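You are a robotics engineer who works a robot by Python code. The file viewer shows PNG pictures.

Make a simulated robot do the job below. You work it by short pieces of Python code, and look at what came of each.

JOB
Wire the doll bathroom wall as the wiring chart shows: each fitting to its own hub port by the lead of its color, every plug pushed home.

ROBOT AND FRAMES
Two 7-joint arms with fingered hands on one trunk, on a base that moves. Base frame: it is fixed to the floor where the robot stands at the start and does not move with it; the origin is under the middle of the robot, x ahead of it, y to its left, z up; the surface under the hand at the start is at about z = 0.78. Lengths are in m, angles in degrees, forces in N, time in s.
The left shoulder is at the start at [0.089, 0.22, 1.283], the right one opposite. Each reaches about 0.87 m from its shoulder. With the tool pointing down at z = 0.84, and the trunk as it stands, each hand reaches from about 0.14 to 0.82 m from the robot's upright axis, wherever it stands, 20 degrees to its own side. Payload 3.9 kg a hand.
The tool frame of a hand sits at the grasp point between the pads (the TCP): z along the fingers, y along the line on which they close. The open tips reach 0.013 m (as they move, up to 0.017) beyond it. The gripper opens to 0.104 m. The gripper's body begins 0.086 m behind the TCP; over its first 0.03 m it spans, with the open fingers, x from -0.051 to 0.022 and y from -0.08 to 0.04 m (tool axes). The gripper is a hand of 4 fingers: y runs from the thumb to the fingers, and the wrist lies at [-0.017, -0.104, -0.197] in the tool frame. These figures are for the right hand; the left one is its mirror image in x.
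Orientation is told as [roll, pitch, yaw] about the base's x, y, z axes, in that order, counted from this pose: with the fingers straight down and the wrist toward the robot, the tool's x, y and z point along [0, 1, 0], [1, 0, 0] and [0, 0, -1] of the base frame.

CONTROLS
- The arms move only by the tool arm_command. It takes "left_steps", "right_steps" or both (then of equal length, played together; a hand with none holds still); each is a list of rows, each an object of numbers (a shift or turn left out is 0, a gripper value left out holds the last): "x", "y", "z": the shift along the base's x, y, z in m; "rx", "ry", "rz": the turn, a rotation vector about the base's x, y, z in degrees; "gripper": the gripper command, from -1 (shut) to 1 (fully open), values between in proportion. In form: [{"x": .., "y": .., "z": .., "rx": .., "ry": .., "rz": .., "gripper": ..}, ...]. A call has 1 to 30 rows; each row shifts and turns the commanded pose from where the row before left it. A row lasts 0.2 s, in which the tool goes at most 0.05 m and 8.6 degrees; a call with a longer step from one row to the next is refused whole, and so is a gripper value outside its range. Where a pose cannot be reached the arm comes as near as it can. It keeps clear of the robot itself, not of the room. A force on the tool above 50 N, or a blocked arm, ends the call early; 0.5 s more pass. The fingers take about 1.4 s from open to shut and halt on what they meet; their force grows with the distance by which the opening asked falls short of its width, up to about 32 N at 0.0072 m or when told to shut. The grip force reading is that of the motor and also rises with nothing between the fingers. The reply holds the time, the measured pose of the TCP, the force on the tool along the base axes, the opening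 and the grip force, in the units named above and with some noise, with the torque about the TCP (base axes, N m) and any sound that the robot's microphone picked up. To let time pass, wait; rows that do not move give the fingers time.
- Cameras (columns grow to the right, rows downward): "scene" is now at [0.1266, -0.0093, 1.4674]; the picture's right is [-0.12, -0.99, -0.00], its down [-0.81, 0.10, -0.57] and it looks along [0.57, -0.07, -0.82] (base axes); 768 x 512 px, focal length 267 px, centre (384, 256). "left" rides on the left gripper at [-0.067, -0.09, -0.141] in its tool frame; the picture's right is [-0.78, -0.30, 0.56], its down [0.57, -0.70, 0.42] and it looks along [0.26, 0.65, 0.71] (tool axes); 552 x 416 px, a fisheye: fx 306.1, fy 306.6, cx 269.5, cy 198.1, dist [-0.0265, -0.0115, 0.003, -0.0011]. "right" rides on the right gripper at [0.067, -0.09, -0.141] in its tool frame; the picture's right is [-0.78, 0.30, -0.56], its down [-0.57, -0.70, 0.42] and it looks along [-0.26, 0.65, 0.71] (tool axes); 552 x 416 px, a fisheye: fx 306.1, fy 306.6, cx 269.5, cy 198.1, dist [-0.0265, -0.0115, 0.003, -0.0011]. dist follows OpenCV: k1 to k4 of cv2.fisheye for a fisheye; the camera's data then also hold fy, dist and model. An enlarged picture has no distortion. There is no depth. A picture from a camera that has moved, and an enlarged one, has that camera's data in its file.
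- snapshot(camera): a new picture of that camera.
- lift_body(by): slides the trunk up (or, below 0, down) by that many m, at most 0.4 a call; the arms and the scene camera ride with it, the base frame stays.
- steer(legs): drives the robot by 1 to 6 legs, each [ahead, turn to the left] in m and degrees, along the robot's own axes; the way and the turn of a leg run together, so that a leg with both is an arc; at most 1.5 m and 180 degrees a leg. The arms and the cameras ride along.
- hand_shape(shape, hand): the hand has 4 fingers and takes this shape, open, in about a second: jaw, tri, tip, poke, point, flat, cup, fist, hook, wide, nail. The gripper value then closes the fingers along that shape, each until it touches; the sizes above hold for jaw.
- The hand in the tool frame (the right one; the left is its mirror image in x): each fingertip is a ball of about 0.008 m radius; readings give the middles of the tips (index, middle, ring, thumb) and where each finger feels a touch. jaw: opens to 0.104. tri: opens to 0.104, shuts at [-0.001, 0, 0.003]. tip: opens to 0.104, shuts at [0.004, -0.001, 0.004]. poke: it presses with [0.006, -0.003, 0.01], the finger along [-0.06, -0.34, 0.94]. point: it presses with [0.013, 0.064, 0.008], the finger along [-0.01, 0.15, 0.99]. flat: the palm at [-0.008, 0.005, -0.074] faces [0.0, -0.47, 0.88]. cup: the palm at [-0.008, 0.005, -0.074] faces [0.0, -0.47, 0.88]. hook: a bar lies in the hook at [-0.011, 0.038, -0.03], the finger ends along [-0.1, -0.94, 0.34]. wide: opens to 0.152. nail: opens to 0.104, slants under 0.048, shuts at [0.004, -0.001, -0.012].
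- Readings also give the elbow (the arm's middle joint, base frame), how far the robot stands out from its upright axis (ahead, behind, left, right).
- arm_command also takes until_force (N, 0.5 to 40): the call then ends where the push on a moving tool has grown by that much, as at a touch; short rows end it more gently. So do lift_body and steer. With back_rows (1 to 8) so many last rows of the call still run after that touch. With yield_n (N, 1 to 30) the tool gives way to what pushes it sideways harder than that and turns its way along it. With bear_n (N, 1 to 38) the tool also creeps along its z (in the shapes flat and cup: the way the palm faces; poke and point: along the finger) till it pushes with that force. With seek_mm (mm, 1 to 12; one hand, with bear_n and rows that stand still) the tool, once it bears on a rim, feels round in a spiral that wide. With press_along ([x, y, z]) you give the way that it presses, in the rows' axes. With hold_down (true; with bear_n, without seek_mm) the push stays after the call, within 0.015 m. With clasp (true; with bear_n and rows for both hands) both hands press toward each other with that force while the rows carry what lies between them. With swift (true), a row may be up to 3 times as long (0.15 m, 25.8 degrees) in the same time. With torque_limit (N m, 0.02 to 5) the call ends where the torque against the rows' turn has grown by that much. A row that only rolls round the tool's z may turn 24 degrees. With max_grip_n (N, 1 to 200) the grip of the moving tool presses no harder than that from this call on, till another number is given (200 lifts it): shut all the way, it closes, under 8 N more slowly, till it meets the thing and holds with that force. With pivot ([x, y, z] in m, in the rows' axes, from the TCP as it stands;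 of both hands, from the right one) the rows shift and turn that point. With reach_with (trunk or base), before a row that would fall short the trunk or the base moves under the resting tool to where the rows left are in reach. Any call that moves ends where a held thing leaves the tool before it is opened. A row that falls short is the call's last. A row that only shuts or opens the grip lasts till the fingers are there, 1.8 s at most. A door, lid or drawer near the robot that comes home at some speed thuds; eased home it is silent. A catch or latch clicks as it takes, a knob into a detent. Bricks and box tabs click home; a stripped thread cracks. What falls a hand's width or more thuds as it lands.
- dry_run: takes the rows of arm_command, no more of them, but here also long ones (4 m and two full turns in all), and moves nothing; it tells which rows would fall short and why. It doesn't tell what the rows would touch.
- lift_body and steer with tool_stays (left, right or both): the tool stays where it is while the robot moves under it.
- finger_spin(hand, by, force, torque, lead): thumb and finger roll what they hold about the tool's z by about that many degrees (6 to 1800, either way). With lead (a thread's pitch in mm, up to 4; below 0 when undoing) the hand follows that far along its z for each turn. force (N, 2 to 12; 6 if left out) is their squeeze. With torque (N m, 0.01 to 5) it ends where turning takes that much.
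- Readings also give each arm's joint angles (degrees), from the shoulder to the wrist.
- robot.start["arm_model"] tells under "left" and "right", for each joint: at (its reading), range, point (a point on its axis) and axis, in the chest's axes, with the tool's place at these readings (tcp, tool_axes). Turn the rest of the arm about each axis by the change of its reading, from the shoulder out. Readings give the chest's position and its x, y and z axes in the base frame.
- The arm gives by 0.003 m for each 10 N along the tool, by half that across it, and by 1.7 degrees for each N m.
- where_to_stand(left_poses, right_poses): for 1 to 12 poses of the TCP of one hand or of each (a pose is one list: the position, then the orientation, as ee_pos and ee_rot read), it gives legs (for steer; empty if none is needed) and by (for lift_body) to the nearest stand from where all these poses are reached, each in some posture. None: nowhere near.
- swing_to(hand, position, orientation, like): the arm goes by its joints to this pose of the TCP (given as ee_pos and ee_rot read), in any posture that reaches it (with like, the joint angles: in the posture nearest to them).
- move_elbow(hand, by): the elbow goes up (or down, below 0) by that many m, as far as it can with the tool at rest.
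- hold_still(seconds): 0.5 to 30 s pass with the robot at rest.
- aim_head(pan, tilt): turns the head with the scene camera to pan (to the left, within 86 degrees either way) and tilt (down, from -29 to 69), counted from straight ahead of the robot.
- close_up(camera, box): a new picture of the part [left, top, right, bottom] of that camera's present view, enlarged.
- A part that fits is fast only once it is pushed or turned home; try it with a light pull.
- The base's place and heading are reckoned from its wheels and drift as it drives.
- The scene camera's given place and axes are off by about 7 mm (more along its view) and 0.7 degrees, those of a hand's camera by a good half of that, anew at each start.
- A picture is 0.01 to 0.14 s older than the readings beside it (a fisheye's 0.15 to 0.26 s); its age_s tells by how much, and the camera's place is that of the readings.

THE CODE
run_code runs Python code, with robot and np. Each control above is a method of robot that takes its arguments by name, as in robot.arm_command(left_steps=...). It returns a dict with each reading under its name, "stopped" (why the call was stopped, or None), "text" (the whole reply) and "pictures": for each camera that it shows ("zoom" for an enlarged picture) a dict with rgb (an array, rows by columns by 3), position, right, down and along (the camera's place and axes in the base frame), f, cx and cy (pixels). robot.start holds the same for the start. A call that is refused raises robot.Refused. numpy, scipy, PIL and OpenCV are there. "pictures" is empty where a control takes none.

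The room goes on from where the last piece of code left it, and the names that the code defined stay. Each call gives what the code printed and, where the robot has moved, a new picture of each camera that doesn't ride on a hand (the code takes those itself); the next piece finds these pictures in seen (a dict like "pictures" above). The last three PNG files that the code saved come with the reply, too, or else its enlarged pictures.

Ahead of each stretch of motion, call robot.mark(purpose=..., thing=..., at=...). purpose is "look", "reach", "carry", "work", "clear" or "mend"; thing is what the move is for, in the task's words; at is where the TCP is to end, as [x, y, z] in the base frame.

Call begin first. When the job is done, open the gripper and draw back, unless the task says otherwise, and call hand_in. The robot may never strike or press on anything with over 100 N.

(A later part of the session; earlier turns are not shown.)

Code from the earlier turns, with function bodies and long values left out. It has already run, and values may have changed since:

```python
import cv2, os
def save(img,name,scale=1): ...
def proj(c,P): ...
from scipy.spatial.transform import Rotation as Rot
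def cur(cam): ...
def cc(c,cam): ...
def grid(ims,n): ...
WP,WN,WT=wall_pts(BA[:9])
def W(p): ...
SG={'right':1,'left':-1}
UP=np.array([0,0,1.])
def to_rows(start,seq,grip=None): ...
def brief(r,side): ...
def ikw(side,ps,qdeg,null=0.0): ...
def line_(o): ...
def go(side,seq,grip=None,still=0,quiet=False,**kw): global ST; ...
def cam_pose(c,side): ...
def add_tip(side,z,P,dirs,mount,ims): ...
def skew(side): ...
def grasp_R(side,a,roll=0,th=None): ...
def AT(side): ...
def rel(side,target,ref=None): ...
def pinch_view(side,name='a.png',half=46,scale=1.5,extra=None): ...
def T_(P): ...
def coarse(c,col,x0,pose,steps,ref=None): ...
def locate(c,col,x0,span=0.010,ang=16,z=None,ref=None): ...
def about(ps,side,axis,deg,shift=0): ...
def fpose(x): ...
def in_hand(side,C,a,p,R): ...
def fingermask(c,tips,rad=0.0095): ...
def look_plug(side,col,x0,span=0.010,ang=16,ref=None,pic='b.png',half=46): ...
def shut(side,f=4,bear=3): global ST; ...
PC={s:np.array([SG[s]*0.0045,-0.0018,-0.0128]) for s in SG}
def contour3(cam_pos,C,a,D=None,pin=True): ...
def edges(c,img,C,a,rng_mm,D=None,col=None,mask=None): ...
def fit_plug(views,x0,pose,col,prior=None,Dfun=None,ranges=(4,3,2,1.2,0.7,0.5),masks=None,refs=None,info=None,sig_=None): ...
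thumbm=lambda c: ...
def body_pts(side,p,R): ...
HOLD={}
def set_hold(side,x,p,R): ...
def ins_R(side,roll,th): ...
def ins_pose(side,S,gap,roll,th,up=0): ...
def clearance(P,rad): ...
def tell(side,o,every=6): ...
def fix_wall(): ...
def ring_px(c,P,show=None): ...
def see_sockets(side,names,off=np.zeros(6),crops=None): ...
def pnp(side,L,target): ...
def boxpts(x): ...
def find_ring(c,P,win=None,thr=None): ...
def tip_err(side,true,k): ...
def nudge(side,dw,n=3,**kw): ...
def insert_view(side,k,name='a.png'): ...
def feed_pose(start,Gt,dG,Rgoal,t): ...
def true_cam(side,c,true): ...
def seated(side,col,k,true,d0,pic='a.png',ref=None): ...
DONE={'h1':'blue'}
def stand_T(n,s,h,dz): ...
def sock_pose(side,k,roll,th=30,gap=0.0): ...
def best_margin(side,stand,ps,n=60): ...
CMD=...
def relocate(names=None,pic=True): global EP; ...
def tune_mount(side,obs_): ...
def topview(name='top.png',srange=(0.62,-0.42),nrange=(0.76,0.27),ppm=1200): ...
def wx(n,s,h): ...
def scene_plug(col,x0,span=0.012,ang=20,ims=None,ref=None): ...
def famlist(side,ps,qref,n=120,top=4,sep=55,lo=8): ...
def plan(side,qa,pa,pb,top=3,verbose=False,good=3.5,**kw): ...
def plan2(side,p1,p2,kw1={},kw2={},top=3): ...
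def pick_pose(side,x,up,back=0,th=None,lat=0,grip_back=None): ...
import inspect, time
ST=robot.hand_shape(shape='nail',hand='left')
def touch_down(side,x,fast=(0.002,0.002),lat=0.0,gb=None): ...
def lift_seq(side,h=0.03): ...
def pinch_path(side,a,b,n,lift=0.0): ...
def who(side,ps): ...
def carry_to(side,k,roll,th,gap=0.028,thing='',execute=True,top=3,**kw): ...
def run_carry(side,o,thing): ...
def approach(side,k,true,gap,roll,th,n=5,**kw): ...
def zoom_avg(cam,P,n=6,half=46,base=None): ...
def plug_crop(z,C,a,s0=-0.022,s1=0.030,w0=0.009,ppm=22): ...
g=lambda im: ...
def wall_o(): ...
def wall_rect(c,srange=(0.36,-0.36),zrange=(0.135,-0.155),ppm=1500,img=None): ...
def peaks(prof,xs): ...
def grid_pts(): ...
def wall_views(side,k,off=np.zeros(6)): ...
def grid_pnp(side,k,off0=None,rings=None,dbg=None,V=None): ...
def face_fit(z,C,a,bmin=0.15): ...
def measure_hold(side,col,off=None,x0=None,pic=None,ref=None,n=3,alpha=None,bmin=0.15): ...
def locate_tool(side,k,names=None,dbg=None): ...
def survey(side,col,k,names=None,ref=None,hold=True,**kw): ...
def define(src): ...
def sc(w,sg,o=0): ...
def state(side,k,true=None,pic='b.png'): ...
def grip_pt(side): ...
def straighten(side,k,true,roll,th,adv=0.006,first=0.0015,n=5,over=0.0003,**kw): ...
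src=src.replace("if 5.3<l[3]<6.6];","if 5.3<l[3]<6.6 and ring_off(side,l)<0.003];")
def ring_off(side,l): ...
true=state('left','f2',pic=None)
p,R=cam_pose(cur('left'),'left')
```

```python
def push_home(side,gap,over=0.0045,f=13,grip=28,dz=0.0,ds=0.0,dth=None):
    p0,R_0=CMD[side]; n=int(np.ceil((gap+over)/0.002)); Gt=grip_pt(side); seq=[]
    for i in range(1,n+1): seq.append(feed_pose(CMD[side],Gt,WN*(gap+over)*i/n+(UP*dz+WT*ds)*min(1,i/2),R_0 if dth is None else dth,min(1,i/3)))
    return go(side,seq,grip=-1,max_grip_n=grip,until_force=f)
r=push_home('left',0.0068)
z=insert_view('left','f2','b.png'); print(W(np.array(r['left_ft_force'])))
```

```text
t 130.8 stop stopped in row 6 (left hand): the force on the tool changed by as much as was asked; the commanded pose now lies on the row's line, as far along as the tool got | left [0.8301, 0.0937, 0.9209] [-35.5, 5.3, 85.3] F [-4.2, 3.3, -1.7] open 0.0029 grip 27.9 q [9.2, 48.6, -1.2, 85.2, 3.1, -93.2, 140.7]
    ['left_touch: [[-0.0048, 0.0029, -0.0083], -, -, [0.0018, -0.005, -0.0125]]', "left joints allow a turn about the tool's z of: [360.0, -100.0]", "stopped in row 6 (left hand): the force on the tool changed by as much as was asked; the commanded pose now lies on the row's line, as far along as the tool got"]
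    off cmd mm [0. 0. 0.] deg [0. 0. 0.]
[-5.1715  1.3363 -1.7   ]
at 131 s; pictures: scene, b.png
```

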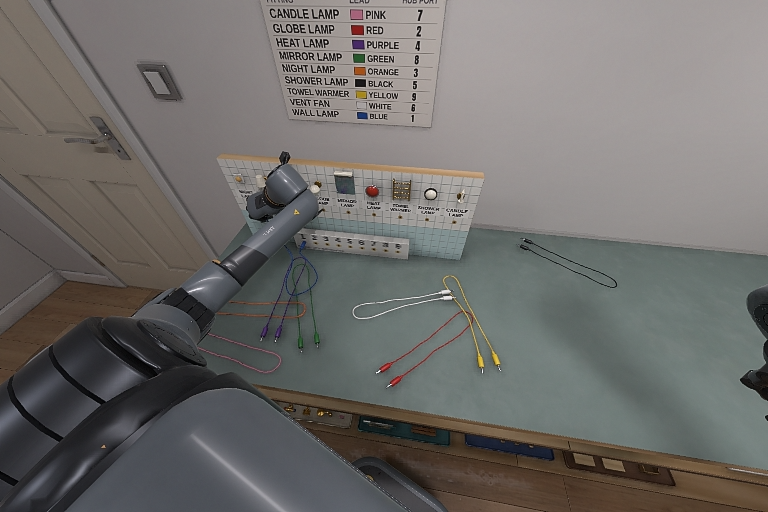

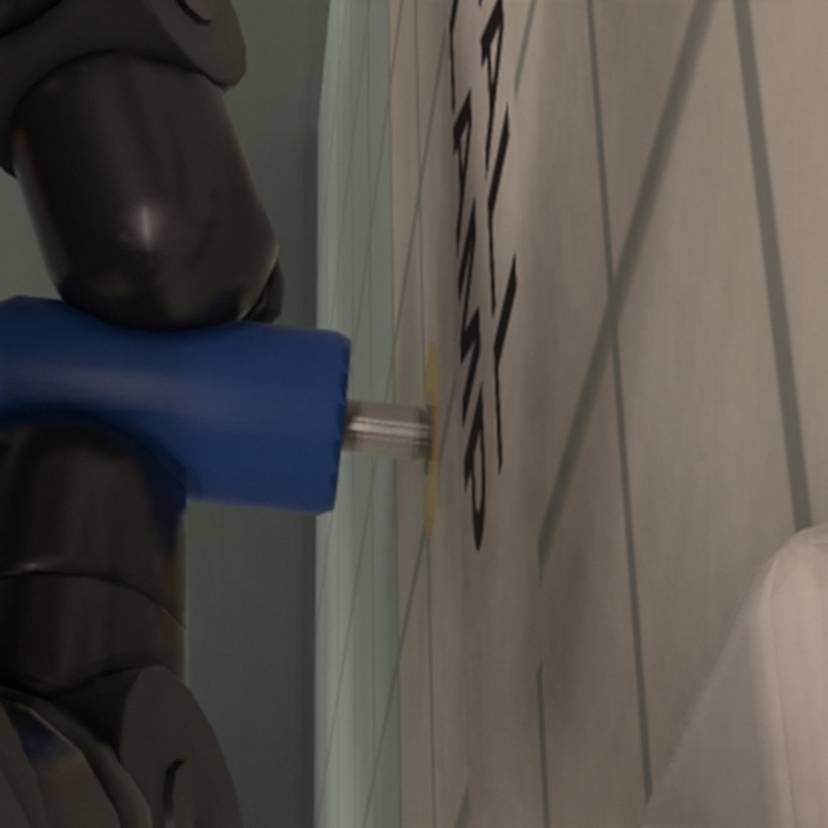

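```python
print(r['text'])
true=state('left','f2',pic=None)
z=zoom_avg('left',cam_pose(cur('left'),'left')[0]+cam_pose(cur('left'),'left')[1]@(HOLD['left']['C']),n=4,half=50); zt=true_cam('left',z,true)
S=WP['f2']; im=plug_crop(zt,S-WN*0.018,WN,-0.024,0.024,0.012,24); im=np.clip(255*(np.clip(im,0,255)/150)**0.75,0,255).astype(np.uint8).copy()
cv2.line(im,(0,im.shape[0]//2),(im.shape[1],im.shape[0]//2),(255,255,0),1); cv2.line(im,(42*24,0),(42*24,im.shape[0]),(255,255,0),1); save(im,'a.png')
v=(S-WN*0.018)-zt['position']; v/=np.linalg.norm(v); print('view',W(v),'image down',W(np.cross(v,WN)))
tips=true[0]+np.array(ST['left_fingertips'])@true[1].T; print([((W(t)-W(S))*1000).round(1) for t in tips[[0,3]]])
save(cur('left')['rgb'],'b.png',1.5)
```

```text
t: 130.8
left_ee_pos: [0.8301, 0.0937, 0.9209]
left_ee_rot: [-35.5, 5.3, 85.3]
left_ft_force: [-4.2, 3.3, -1.7]
left_wrist_torque: [0.0, -0.02, 0.1]
left_opening: 0.0029
left_grip_force: 27.9
left_shape: nail
left_fingertips: [[-0.0079, 0.0076, -0.0126], [0.0113, -0.0017, -0.0572], [0.0304, -0.0035, -0.0637], [0.0051, -0.0097, -0.0145]]
left_touch: [[-0.0048, 0.0029, -0.0083], -, -, [0.0018, -0.005, -0.0125]]
left_joint angles: [9.2, 48.6, -1.2, 85.2, 3.1, -93.2, 140.7]
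left_elbow: [0.4101, 0.2062, 1.0257]
right_ee_pos: [0.0709, -0.594, 1.0074]
right_ee_rot: [23.4, 8.3, -172.1]
right_ft_force: [1.1, 0.9, 0.0]
right_wrist_torque: [0.02, -0.03, 0.03]
right_opening: 0.021
right_grip_force: 0.0
right_shape: nail
right_fingertips: [[0.0088, 0.0167, -0.0127], [-0.0108, -0.0036, -0.0464], [-0.03, -0.0068, -0.0539], [0.0004, -0.0175, -0.013]]
right_joint angles: [57.1, 86.2, -56.0, 112.9, -112.6, 110.4, -7.3]
right_elbow: [-0.2012, -0.4864, 1.2458]
left joints allow a turn about the tool's z of: [360.0, -100.0]
trunk travel left (down, up): [-0.663, 0.277]
robot x, y, heading: [-0.0002, 0.0033, -45.2]
stands out: [0.565, 0.242, 0.696, 0.557]
chest position: [-0.0009, 0.0016, 1.2112]
chest axes: [[0.7048, -0.7094, 0.001], [0.7094, 0.7048, 0.0001], [-0.0008, 0.0006, 1.0]]
head pan, tilt: [30.0, 46.9]
stopped in row 6 (left hand): the force on the tool changed by as much as was asked; the commanded pose now lies on the row's line, as far along as the tool got
  grid pts 87 inliers 0.92 median 0.20 rings res mm [] off [ 0.4 -0.1 -0.3  0.3  0.5 -0.2]
  free-hold tip [13.86  1.19  6.71] grip point [-17.02   1.79  -0.23] F(n,s,z) [-5.2  1.3 -1.7] [(2, 8, 'lamps'), (5, 3, 'wall'), (13, 6, 'lamps')]
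view [-0.0166  0.4419 -0.8969] image down [ 0.     -0.8969 -0.4419]
[array([-18.2,  11.7,   4.3]), array([-23.5,  -8.9,  -0.1])]
at 131 s; pictures: a.png, b.png
```

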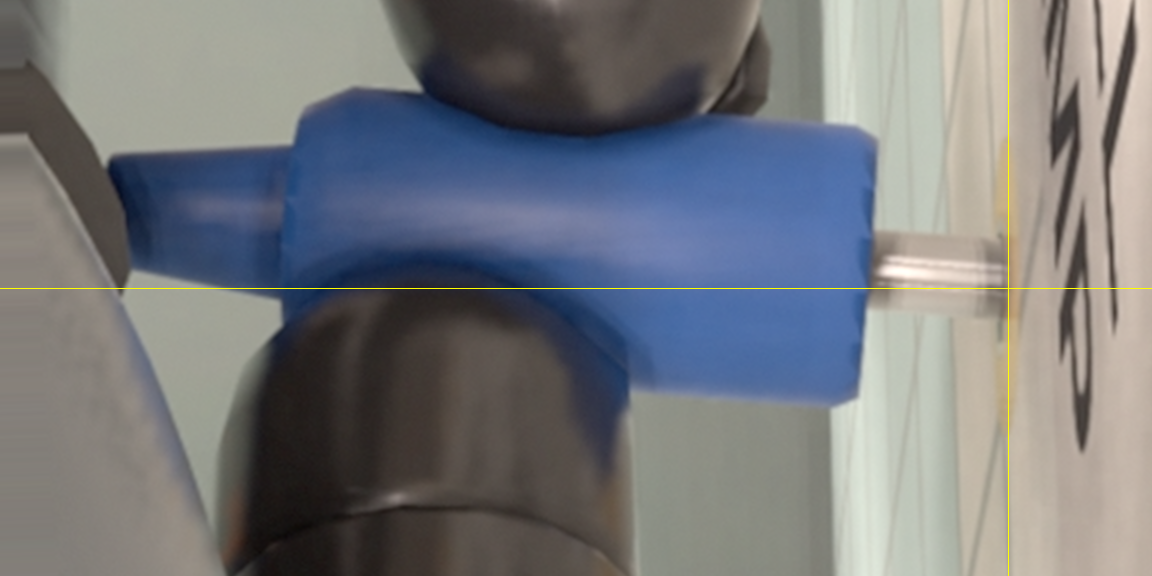

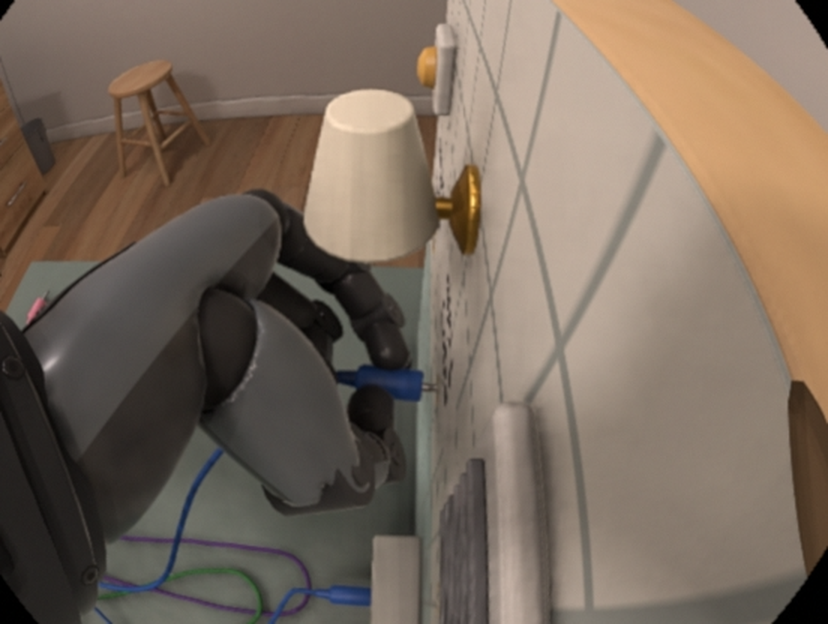

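```python
def goal_R(side,roll,th,yaw=0):
    R=ins_R(side,roll,th); u=Rot.from_rotvec(WN*np.radians(roll)*SG[side]).apply(UP); return Rot.from_rotvec(u*np.radians(yaw)*-SG[side]).as_matrix()@R
Rg=goal_R('left',-7,37,3); Gt=grip_pt('left'); tgt=(WP['f2']-WN*0.0242-WT*0.0008-Rg@Gt,Rg); print(who('left',tgt),who('left',(tgt[0]+WN*0.007,Rg)))
tg=rel('left',tgt,ref=true)
robot.mark(purpose='mend',thing='blue plug, cocked in the WALL LAMP socket: grip it anew at its rear',at=[float(v) for v in tg[0]])
r=go('left',[CMD['left']],grip=-0.68,max_grip_n=5)
r=go('left',pinch_path('left',CMD['left'],tg,4),until_force=3)
def axis_view(side,k,true,name='a.png',n=2):
    p,R=cam_pose(cur(side),side); z=zoom_avg(side,p+R@(true[1].T@(WP[k]-WN*0.018-true[0])),n=n,half=50); zt=true_cam(side,z,true)
    S=WP[k]; im=plug_crop(zt,S-WN*0.018,WN,-0.024,0.024,0.012,24); im=np.clip(255*(np.clip(im,0,255)/150)**0.75,0,255).astype(np.uint8).copy()
    for y in(144,288,432): cv2.line(im,(0,y),(im.shape[1],y),(255,255,0),1)
    for g in range(0,15,2): cv2.line(im,((42-g)*24,0),((42-g)*24,576 if g==0 else 30),(255,255,0),1)
    save(im,name); tips=true[0]+np.array(ST[side+'_fingertips'])@true[1].T; print('  index, thumb',[((W(t)-W(S))*1000).round(1) for t in tips[[0,3]]])
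true=state('left','f2',pic=None); axis_view('left','f2',true)
s_=robot.snapshot(camera='left'); print(list(s_.keys())[:12])
```

```text
[(11, 3, 'wall'), (11, 8, 'lamps'), (19, 4, 'lamps')] [(4, 3, 'wall'), (7, 8, 'lamps'), (14, 4, 'wall')]
t 133.2 stop None | left [0.8301, 0.0942, 0.9209] [-35.5, 5.1, 85.5] F [0.0, -0.3, 0.1] open 0.0178 grip 0.1 q [9.1, 48.6, -1.1, 85.4, 3.0, -93.4, 140.8]
    ['left_mean force: [-1.04, -0.3, -0.14]', 'right_mean force: [-0.03, -0.13, 0.07]', "left joints allow a turn about the tool's z of: [360.0, -100.0]"]
    off cmd mm [0.  0.5 0. ] deg [ 0.2  -0.02  0.2 ]
t 135.0 stop None | left [0.8236, 0.0932, 0.9213] [-37.8, 5.6, 86.7] F [0.5, -0.1, -0.4] open 0.0177 grip 0.1 q [7.9, 47.5, -0.9, 87.1, 0.8, -93.7, 143.7]
    ["left joints allow a turn about the tool's z of: [110.0, -110.0]"]
    off cmd mm [ 0.8 -1.   0. ] deg [ 0.37  0.02 -0.69]
  grid pts 119 inliers 0.98 median 0.17 rings res mm [0.07 0.07] off [ 0.3  0.7  0.7  0.4  1.3 -0.3]
  free-hold tip [ 8.13 -1.23  7.83] grip point [-22.45  -1.51  -0.35] F(n,s,z) [ 0.5  0.1 -0.4] [(10, 3, 'wall'), (11, 8, 'lamps'), (18, 4, 'lamps')]
  index, thumb [array([-25.1,  16.1,   3.4]), array([-20.8, -16.6,   3.1])]
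['stopped', 'text', 'taken', 'pictures']
at 135 s; pictures: scene, a.png
```

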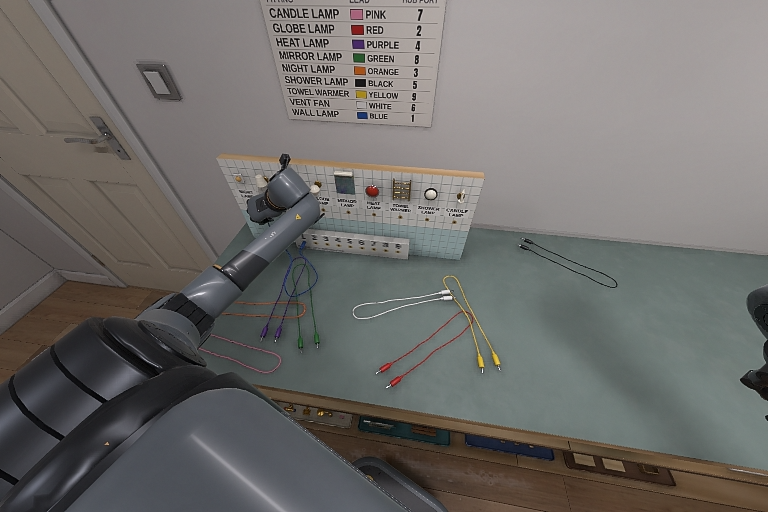

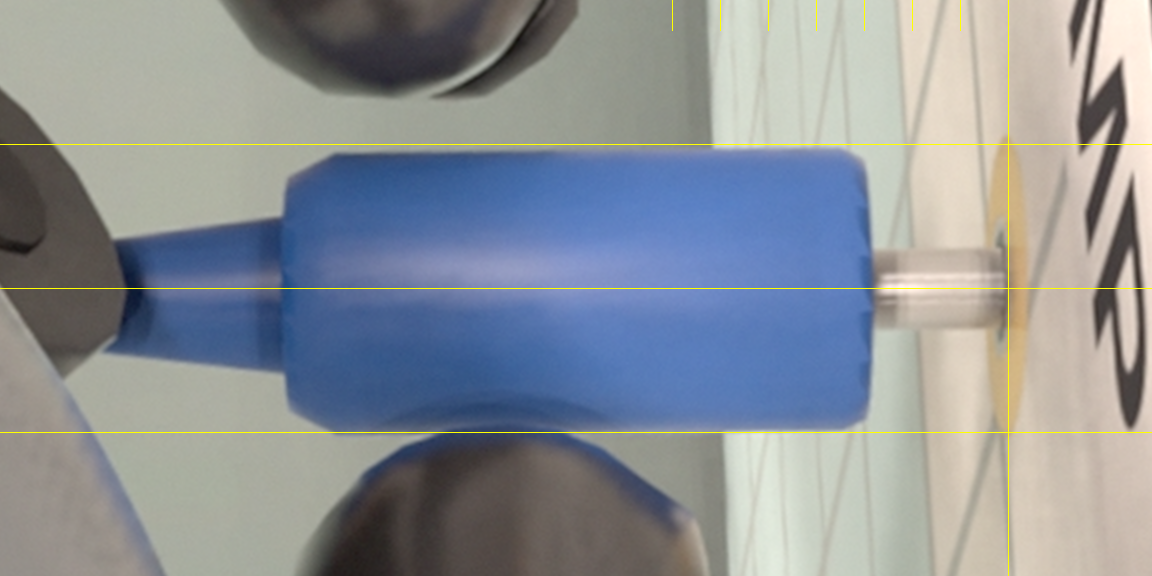

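```python
r=go('left',[CMD['left']],grip=-1,max_grip_n=28,still=2); print(r['left_wrist_torque'])
true=state('left','f2',pic=None); axis_view('left','f2',true)
```

```text
t 137.3 stop None | left [0.8236, 0.0933, 0.9215] [-37.7, 5.6, 86.7] F [0.6, 2.5, 1.1] open 0.0049 grip 12.3 q [8.0, 47.5, -0.9, 87.1, 0.8, -93.8, 143.7]
    ['left_mean force: [0.17, 0.41, 0.33]', 'left_touch: [[-0.0048, 0.004, -0.0061], -, -, [-0.0041, -0.0073, -0.0066]]', 'right_mean force: [0.09, -0.23, -0.07]', "left joints allow a turn about the tool's z of: [110.0, -110.0]"]
    off cmd mm [ 0.8 -0.9  0.2] deg [ 0.38  0.12 -0.7 ]
[0.02, -0.02, 0.01]
  grid pts 124 inliers 0.98 median 0.21 rings res mm [0.06 0.1 ] off [ 0.4  0.3  0.6 -0.5  1.9 -0. ]
  free-hold tip [ 8.37 -1.07  8.17] grip point [-22.21  -1.37  -0.01] F(n,s,z) [-0.   0.4  0.3] [(10, 3, 'wall'), (11, 8, 'lamps'), (18, 4, 'lamps')]
  index, thumb [array([-23.8,  10.1,   4.2]), array([-22.5, -14. ,   1.1])]
at 137 s; pictures: scene, a.png
```

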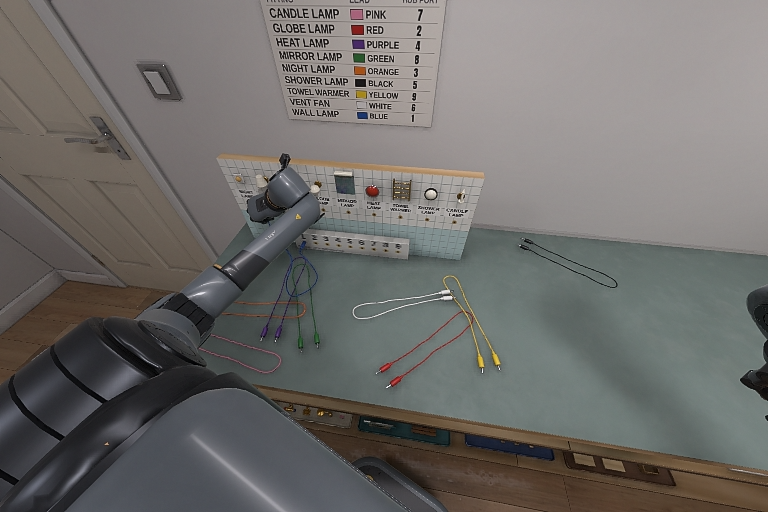

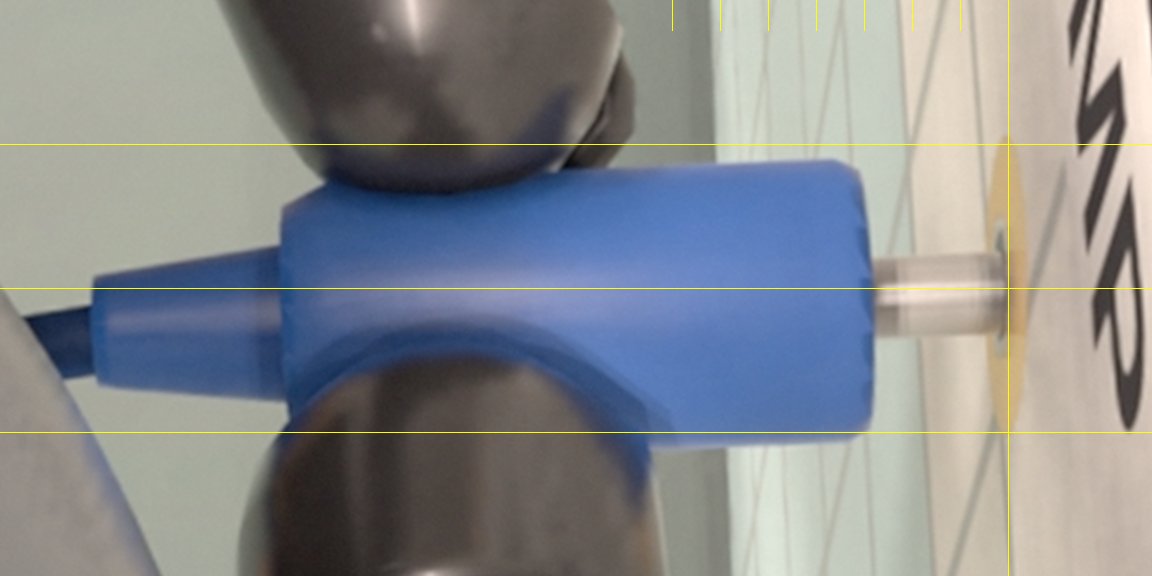

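```python
robot.mark(purpose='work',thing='push the blue plug home in the WALL LAMP socket',at=[float(v) for v in CMD['left'][0]+WN*0.007])
r=push_home('left',0.0059,over=0.006,f=14); print(r['left_wrist_torque'],r['left_fingertips'])
true=state('left','f2',pic=None); axis_view('left','f2',true)
```

```text
t 139.0 stop None | left [0.83, 0.0928, 0.9212] [-37.8, 5.6, 87.1] F [-9.4, 6.9, 0.1] open 0.0027 grip 28.0 q [9.9, 47.4, -1.6, 84.5, 0.6, -93.0, 143.6]
    ['left_touch: [[-0.005, 0.0038, -0.0079], -, -, [0.0024, -0.004, -0.0091]]', "left joints allow a turn about the tool's z of: [110.0, -100.0]"]
    off cmd mm [-3.7  3.4 -0.1] deg [ 0.37  0.02 -0.29]
[-0.03, -0.05, 0.11] [[-0.0083, 0.0085, -0.0111], [0.0109, -0.0015, -0.0571], [0.0302, -0.0045, -0.0652], [0.0049, -0.0082, -0.0148]]
  grid pts 90 inliers 0.97 median 0.20 rings res mm [] off [ 1.   0.4 -0.4 -0.2 -3.8  0.7]
  free-hold tip [14.86  1.18  7.44] grip point [-15.75   0.64  -0.62] F(n,s,z) [-11.4   2.5   0.1] [(3, 3, 'wall'), (5, 8, 'lamps'), (12, 4, 'wall')]
  index, thumb [array([-16.6,  11.7,   2.9]), array([-22.4,  -8.9,  -0.5])]
at 139 s; pictures: scene, a.png
```

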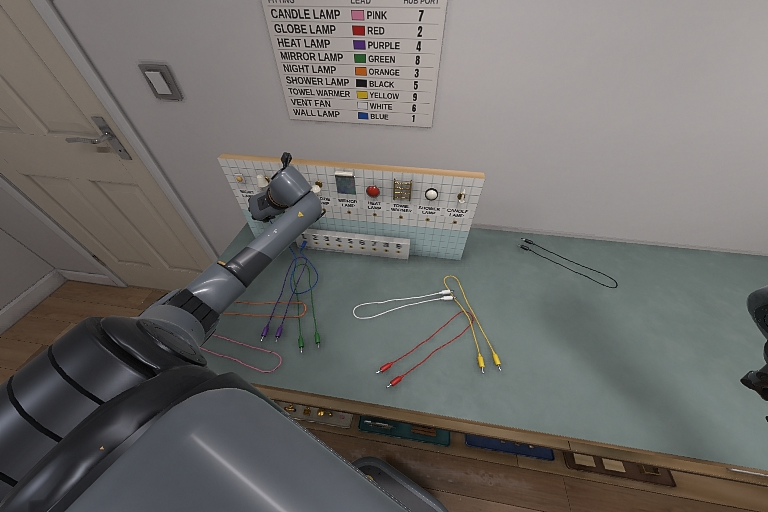

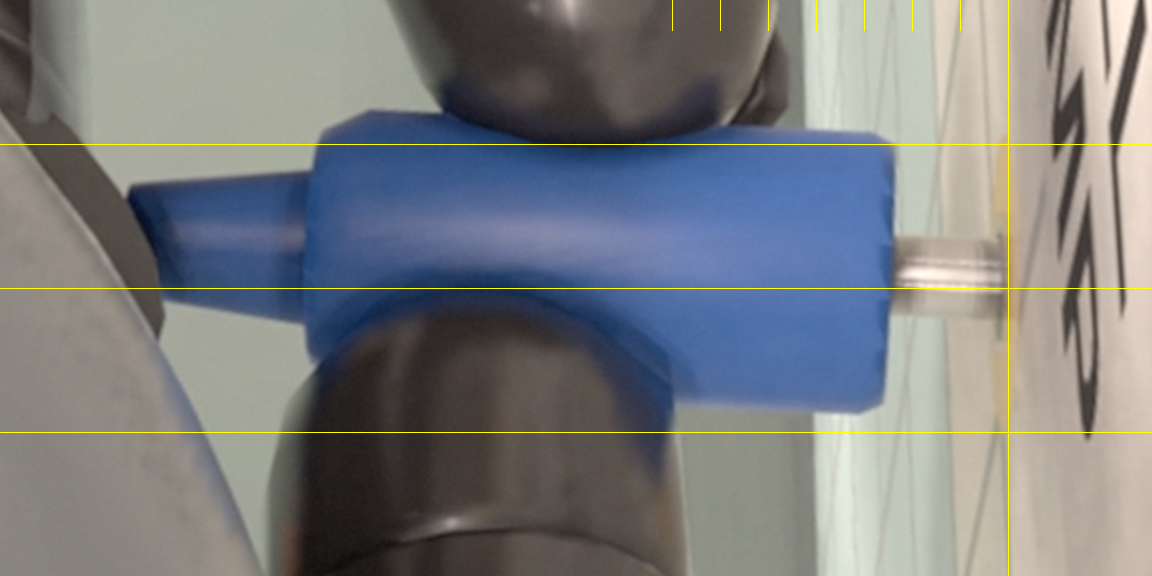

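```python
p0,R_0=CMD['left']
r=go('left',[(p0+(-WT*0.0024+UP*0.0008)*t,R_0) for t in(0.35,0.7,1)],still=2); print(r['left_wrist_torque'],r['left_fingertips'])
true=state('left','f2',pic=None); axis_view('left','f2',true)
```

```text
t 140.1 stop None | left [0.8334, 0.0892, 0.9212] [-37.8, 5.7, 87.1] F [-3.4, 8.8, -0.6] open 0.0025 grip 28.3 q [10.3, 47.3, -1.8, 84.2, 0.5, -93.2, 143.7]
    ['left_mean force: [-4.74, 9.76, 0.44]', 'left_touch: [[-0.0058, 0.0046, -0.0078], -, -, [0.0023, -0.0036, -0.0109]]', 'right_mean force: [0.11, -0.13, 0.34]', "left joints allow a turn about the tool's z of: [110.0, -100.0]"]
    off cmd mm [ 0.6  2.  -0.9] deg [ 0.27  0.02 -0.29]
[-0.1, 0.03, 0.12] [[-0.0078, 0.0088, -0.0106], [0.0109, -0.0015, -0.0571], [0.0302, -0.0045, -0.0652], [0.0041, -0.0089, -0.0137]]
  grid pts 65 inliers 0.97 median 0.17 rings res mm [] off [-0.5  0.2  0.5  1.9 -1.1 -0.8]
  free-hold tip [17.77 -0.72  7.87] grip point [-12.79  -1.23  -0.36] F(n,s,z) [-8.3  7.   0.4] [(0, 3, 'wall'), (5, 8, 'lamps'), (10, 4, 'wall')]
  index, thumb [array([-13.8,  10. ,   2.4]), array([-17.9, -11. ,  -0.6])]
at 140 s; pictures: scene, a.png
```

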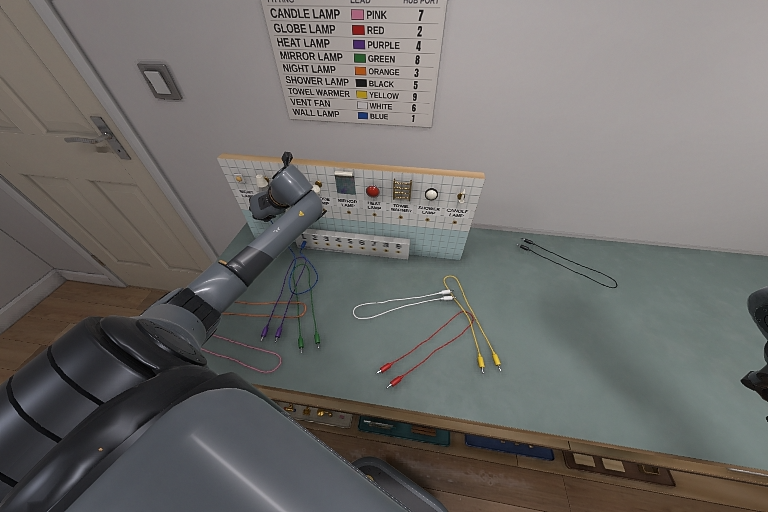

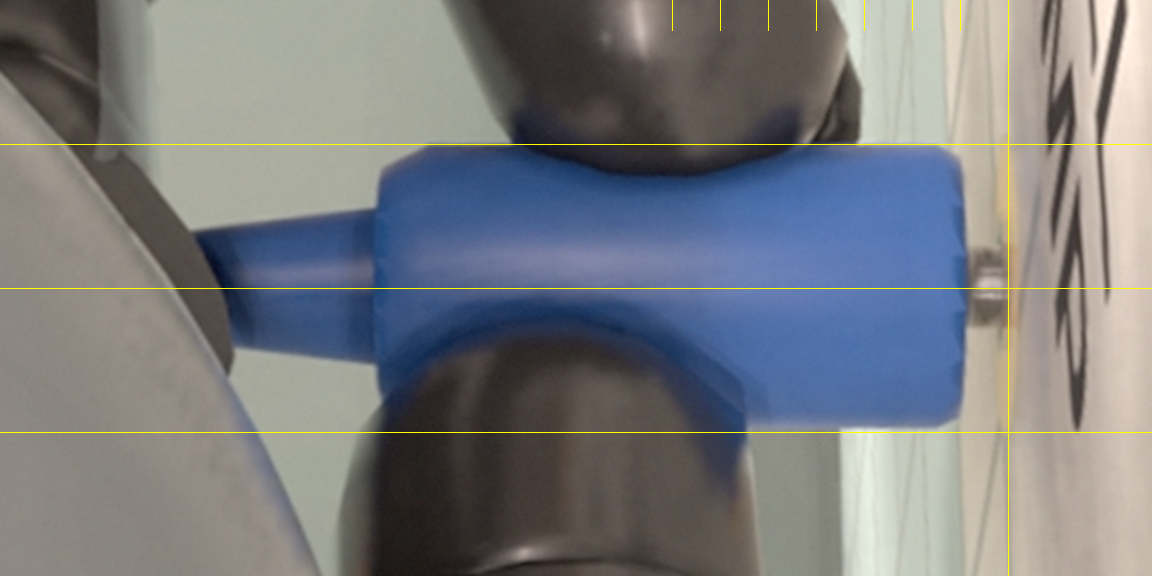

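```python
c=cur('left'); save(c['rgb'],'a.png',1.5); z=robot.close_up(camera='left',box=[150,120,310,360])['pictures']['zoom']; save(z['rgb'],'b.png',1.5)
```

```text
at 140 s; pictures: a.png, b.png
```

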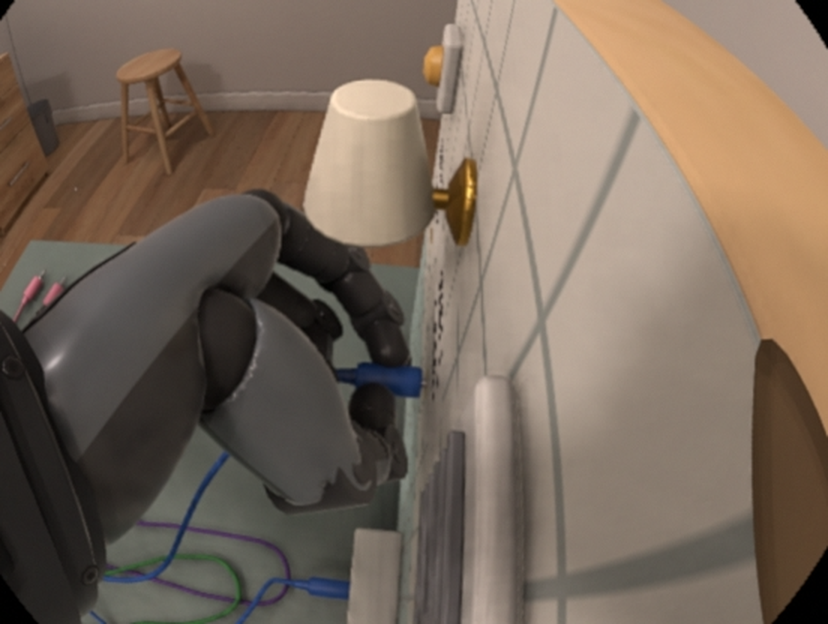

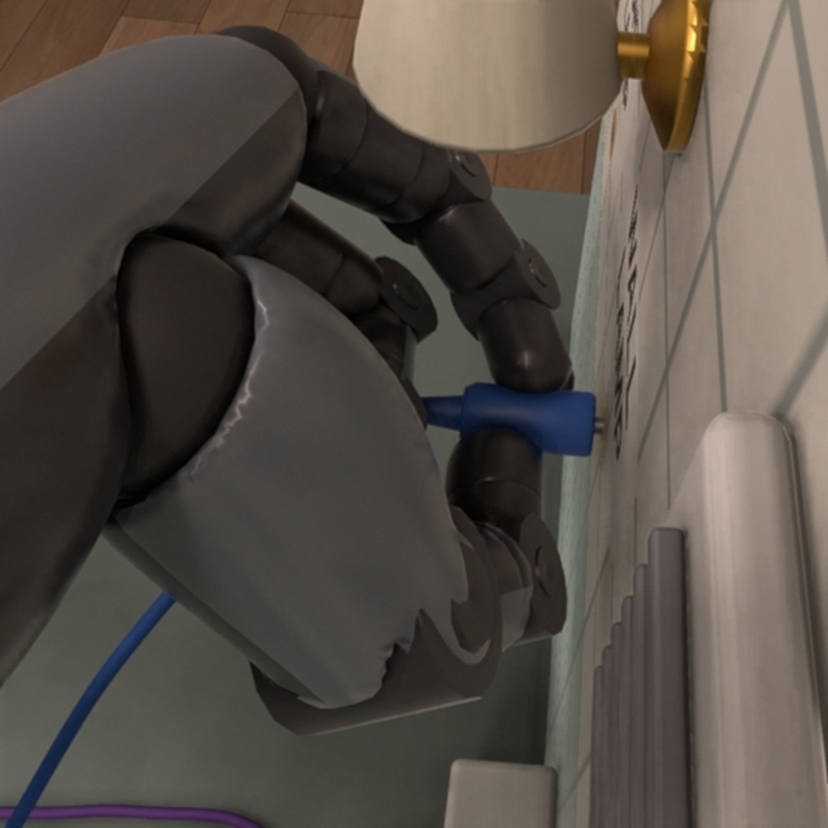

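```python
p0,R_0=CMD['left']
r=go('left',[(p0+WN*0.0012*t,R_0) for t in(1,2,3,4)],until_force=9); print(r['left_wrist_torque'],r['left_fingertips'])
true=state('left','f2',pic=None); axis_view('left','f2',true)
```

```text
t 141.4 stop None | left [0.835, 0.0891, 0.9217] [-37.8, 5.7, 87.1] F [-9.2, 8.6, -2.0] open 0.0023 grip 28.1 q [11.0, 47.2, -2.0, 83.3, 0.5, -92.8, 143.4]
    ['left_touch: [[-0.006, 0.0043, -0.0088], -, -, [0.0024, -0.0043, -0.0116]]', "left joints allow a turn about the tool's z of: [110.0, -100.0]", 'heard: snap']
    off cmd mm [-2.2  3.8 -0.4] deg [ 0.27  0.02 -0.29]
[-0.08, -0.06, 0.12] [[-0.0079, 0.0091, -0.0111], [0.0109, -0.0015, -0.0571], [0.0302, -0.0045, -0.0652], [0.0052, -0.0092, -0.0144]]
  grid pts 43 inliers 0.58 median 0.57 rings res mm [] off [ -7.9  -5.8 -15.3  22.5  39.  -40.3]
  free-hold tip [17.65 -2.1  27.42] grip point [-12.44  -2.61  17.61] F(n,s,z) [-11.9   4.2  -2. ] [(0, 3, 'wall'), (0, 4, 'lamps'), (4, 6, 'lamps')]
  index, thumb [array([-14.1,   8.7,  21. ]), array([-18.6, -13.1,  16.7])]
at 141 s; pictures: scene, a.png
```

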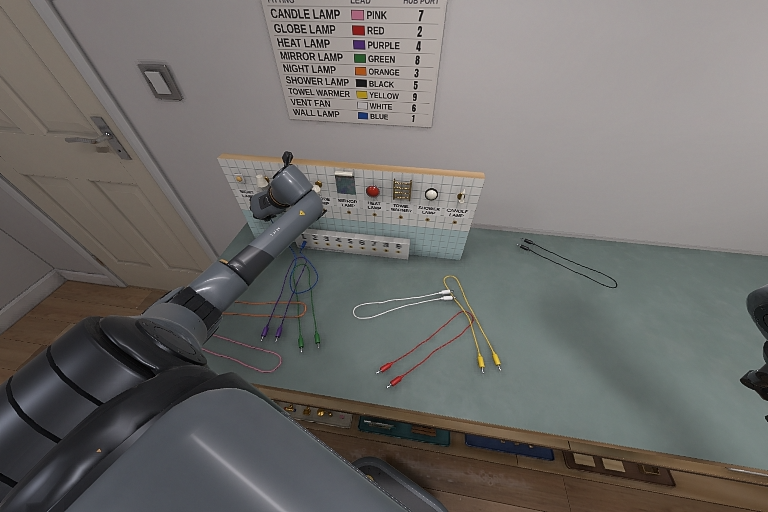

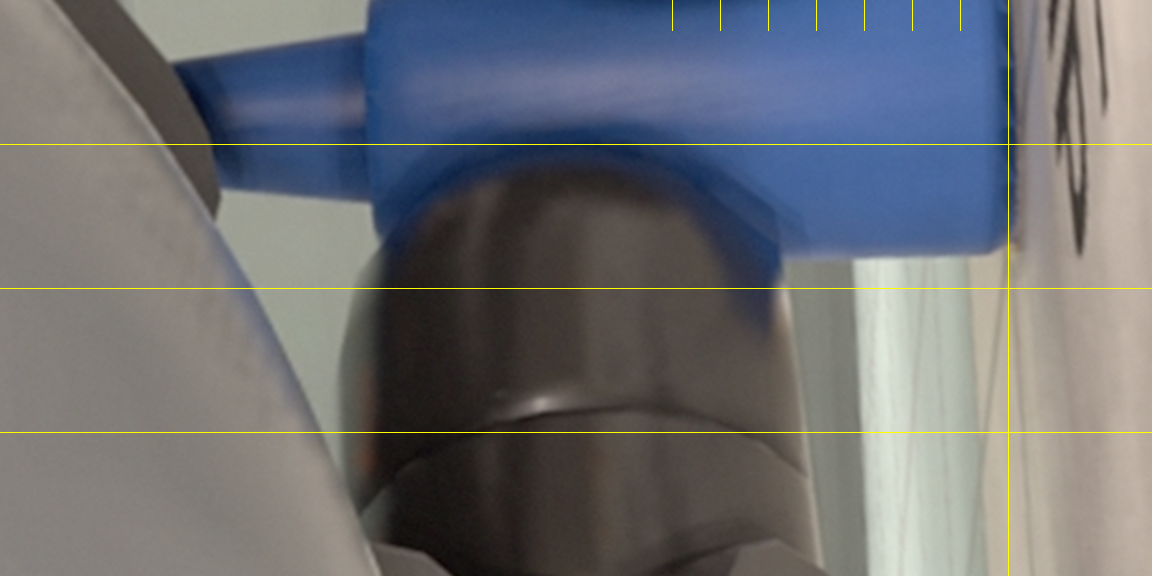

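```python
DONE['f2']='blue'
src=inspect.getsource(locate_tool).replace("    b=cur(side); c0=cc(b,side)","    if np.linalg.norm(off[:3])>0.004: print('  (locator not trusted)'); off=np.zeros(6)\n    b=cur(side); c0=cc(b,side)"); define(src)
def let_go(side,thing,ease=0.005,ds=0.0,back=0.05,up=0.012,grip=-0.6):
    p0,R_0=CMD[side]; p1=p0-WN*ease+WT*ds; robot.mark(purpose='clear',thing=thing,at=[float(v) for v in p1-WN*back+UP*up])
    rows=to_rows(CMD[side],[(p0+(p1-p0)*0.6,R_0),(p1,R_0)])+[dict(gripper=grip)]
    global ST
    r=robot.arm_command(**{side+'_steps':rows},max_grip_n=5); ST=r; CMD[side]=(p1,R_0); brief(r,side)
    z=insert_view(side,None,'b.png')
    return [(p1-WN*back*t+UP*up*t*t,R_0) for t in(0.08,0.25,0.55,1.0)]
wd=let_go('left','blue plug in the WALL LAMP socket',ds=0.0015)
```

```text
t 143.1 stop None | left [0.8325, 0.0874, 0.9235] [-38.1, 5.9, 86.6] F [-4.2, 3.7, 0.8] open 0.0248 grip 0.0 q [10.2, 47.3, -1.5, 84.5, 0.5, -92.8, 143.1]
    ['left_touch: [-, -, -, [-0.0026, -0.0433, -0.0134]]', "left joints allow a turn about the tool's z of: [110.0, -100.0]"]
at 143 s; pictures: scene, b.png
```

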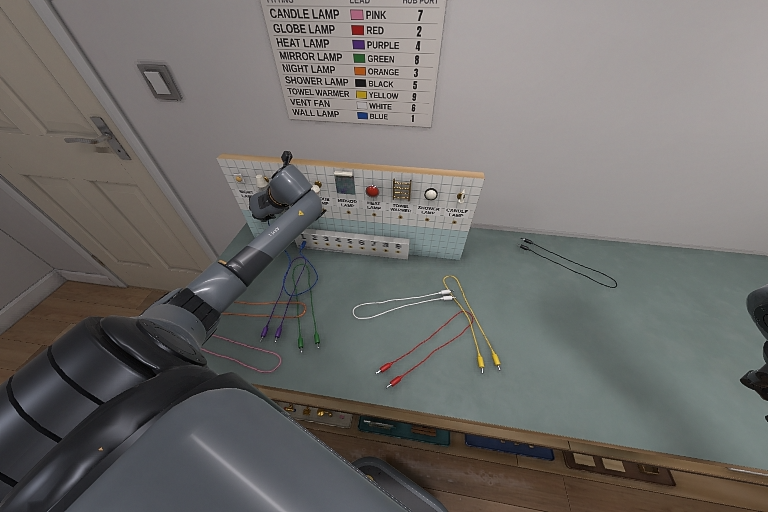

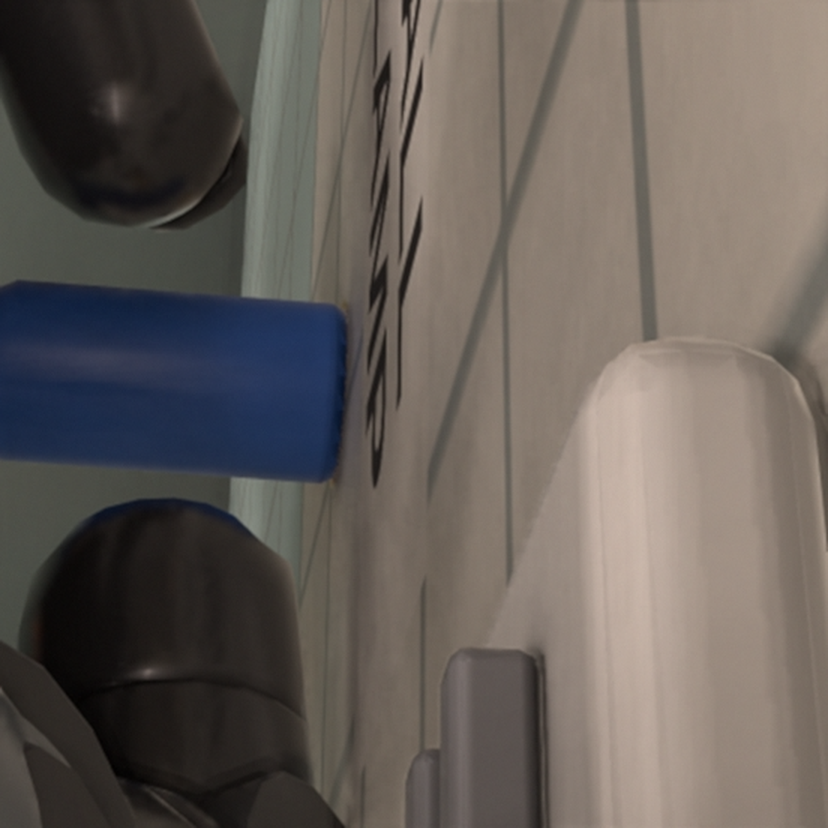

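```python
ims=[]; xr1=scene_plug('red',wx(0.365,0.023,132),ims=ims); xr2=scene_plug('red',wx(0.337,-0.002,132),ims=ims); save(grid(ims,2),'a.png')
topview()
for roll in(-30,-24,-18,-12,0):
    print(roll,[(th,who('left',ins_pose('left',WP['h2'],gap,roll,th))) for th,gap in((28,0),(35,-0.014))])
```

```text
red n,s [0.3644 0.0237] head 131.0 0.87 0.88
red n,s [ 0.3378 -0.0029] head 133.1 0.94 0.91
-30 [(28, [(11, 3, 'table'), (16, 9, 'wall'), (24, 4, 'hub')]), (35, [(5, 3, 'hub'), (14, 4, 'hub'), (15, 1, 'hub')])]
-24 [(28, [(14, 3, 'table'), (16, 9, 'wall'), (24, 4, 'hub')]), (35, [(5, 3, 'hub'), (14, 4, 'hub'), (15, 1, 'hub')])]
-18 [(28, [(16, 9, 'wall'), (18, 3, 'table'), (24, 4, 'hub')]), (35, [(5, 3, 'hub'), (14, 4, 'hub'), (14, 5, 'table')])]
-12 [(28, [(16, 9, 'wall'), (18, 3, 'hub'), (22, 5, 'table')]), (35, [(5, 3, 'hub'), (12, 5, 'table'), (14, 4, 'hub')])]
0 [(28, [(6, 9, 'lamps'), (18, 3, 'hub'), (20, 5, 'table')]), (35, [(5, 3, 'hub'), (10, 5, 'table'), (12, 9, 'lamps')])]
at 143 s; pictures: a.png, top.png
```

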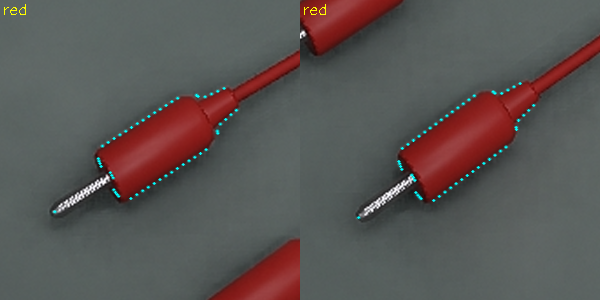

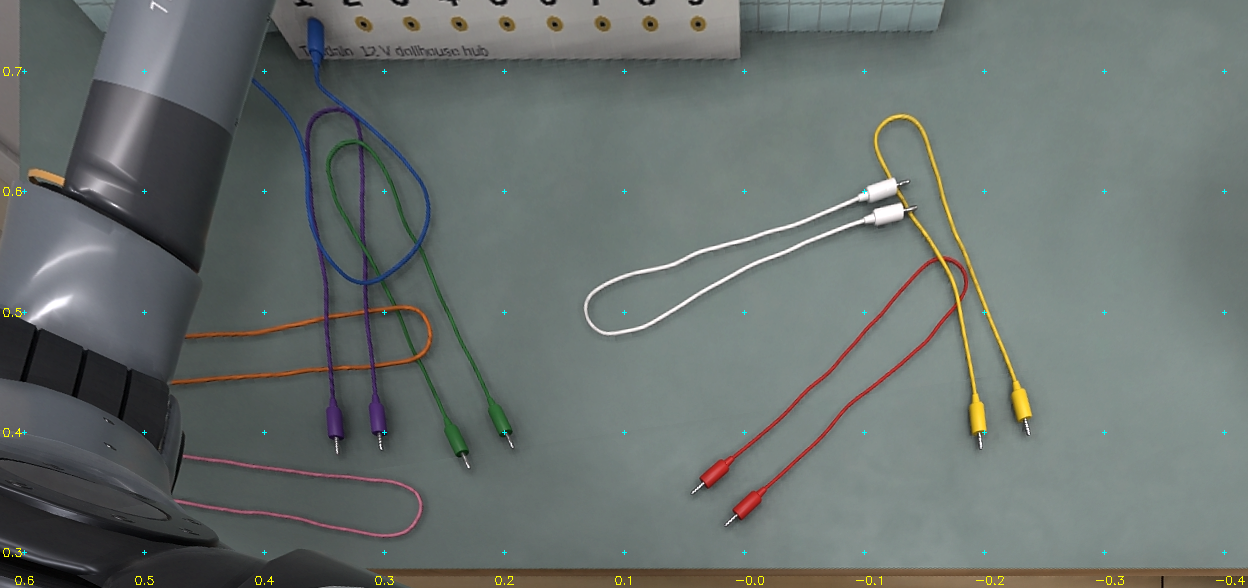

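```python
def plan2(side,p1,p2,kw1={},kw2={},top=3,pa=None,qa=None):
    best=None; seen_=[]; pa=pa or CMD[side]; qa=ikw(side,pa,ST[side+'_joint angles'])[0] if qa is None else qa
    for o in plan(side,qa,pa,p1,top=top+1,**kw1):
        if any(np.abs(o['qend']-s_).max()<25 for s_ in seen_) or (best and o['score']>best[0]-1.5): continue
        seen_.append(o['qend']); nx=plan(side,o['qend'],p1,p2,top=top,**kw2)
        if not nx: continue
        tot=o['score']+nx[0]['score']; print('  reach',line_(o),'\n     then',line_(nx[0]))
        if best is None or tot<best[0]: best=(tot,o,nx[0])
    return best[1],best[2]
hov=pick_pose('left',xr1,0.045,back=0.02)
p0,R_0=CMD['left']; wd=[(p0-WN*b+UP*u,R_0) for b,u in((0.004,0),(0.014,0),(0.032,0.002),(0.058,0.005))]
t0=time.time(); o1,o2=plan2('left',hov,sock_pose('left','h2',-20,28,0.042),kw1=dict(zmin=0.88,nmax=0.62),kw2=dict(zmin=0.89,nmax=0.60),pa=wd[-1]); print(time.time()-t0)
tell('left',o1); tell('left',o2)
```

```text
reach ('cost 3.0 mg 17 rows 35 simerr 0.000', [14, 45, -34, 116, 82, -92, -37], [15, 46, -34, 116, 82, -91, -37], 0.034) 
     then ('cost 3.6 mg 17 rows 34 simerr 0.000', [10, 19, -3, 76, -36, -97, 142], [10, 20, -5, 76, -34, -98, 143], 0.019)
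  reach ('cost 3.5 mg 17 rows 34 simerr 0.000', [35, 60, -61, 95, -77, 72, 122], [35, 61, -61, 95, -77, 72, 122], 0.034) 
     then ('cost 1.5 mg 16 rows 22 simerr 0.000', [53, 67, -83, 77, -137, 93, -5], [52, 67, -82, 77, -137, 93, -5], 0.019)
14.778343915939331
cost 3.50 margin 17 {'wall': 0.057, 'lamps': 0.048, 'hub': 0.089, 'room': 0.238, 'table': 0.034}
     [0.666 0.414 0.94 ] head 0 elev 12 [ -1  46   4  99   0 -98 144]
     [0.634 0.364 0.91 ] head -21 elev 12 [-15  48  -4 109 -11 -85 144]
     [0.612 0.304 0.895] head -42 elev 10 [-24  53 -10 115 -22 -71 144]
     [0.6   0.239 0.891] head -65 elev 7 [-28  58 -14 117 -32 -54 144]
     [0.589 0.171 0.891] head -88 elev 2 [-28  65 -17 116 -40 -37 142]
     [0.572 0.11  0.891] head -112 elev -4 [-23  70 -19 114 -45 -18 139]
     [0.546 0.06  0.893] head -135 elev -9 [-15  74 -23 111 -49   1 134]
     [0.512 0.025 0.894] head -159 elev -12 [ -3  77 -30 108 -52  20 129]
     [0.472 0.005 0.888] head 178 elev -13 [ 11  75 -39 105 -58  38 126]
     [ 0.428 -0.001  0.864] head 154 elev -9 [ 24  70 -49 101 -67  56 124]
     [0.381 0.005 0.825] head 131 elev -0 [ 35  60 -61  95 -77  72 122]
cost 1.50 margin 16 {'wall': 0.042, 'lamps': 0.04, 'hub': 0.045, 'room': 0.227, 'table': 0.019}
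     [0.381 0.005 0.825] head 131 elev -0 [ 35  61 -61  95 -77  72 122]
     [0.41  0.035 0.866] head 117 elev -4 [ 40  66 -60  99 -78  80 112]
     [0.436 0.067 0.896] head 103 elev -5 [ 43  70 -59 101 -80  86 101]
     [0.46  0.101 0.908] head 90 elev -4 [ 45  74 -59 102 -84  90  89]
     [0.484 0.135 0.912] head 78 elev -1 [ 47  77 -60 103 -88  93  76]
     [0.509 0.169 0.913] head 65 elev 2 [ 48  80 -62 103 -94  95  62]
     [0.536 0.201 0.912] head 52 elev 6 [  49   82  -64  102 -100   97   49]
     [0.563 0.23  0.908] head 40 elev 8 [  50   82  -67   99 -107   98   35]
     [0.591 0.258 0.894] head 27 elev 9 [  52   80  -71   95 -115   99   21]
     [0.619 0.282 0.86 ] head 13 elev 7 [  53   75  -76   87 -125   97    8]
     [0.653 0.302 0.816] head -1 elev 3 [  53   67  -83   77 -137   93   -5]
at 143 s; pictures: none, as the robot has not moved
```

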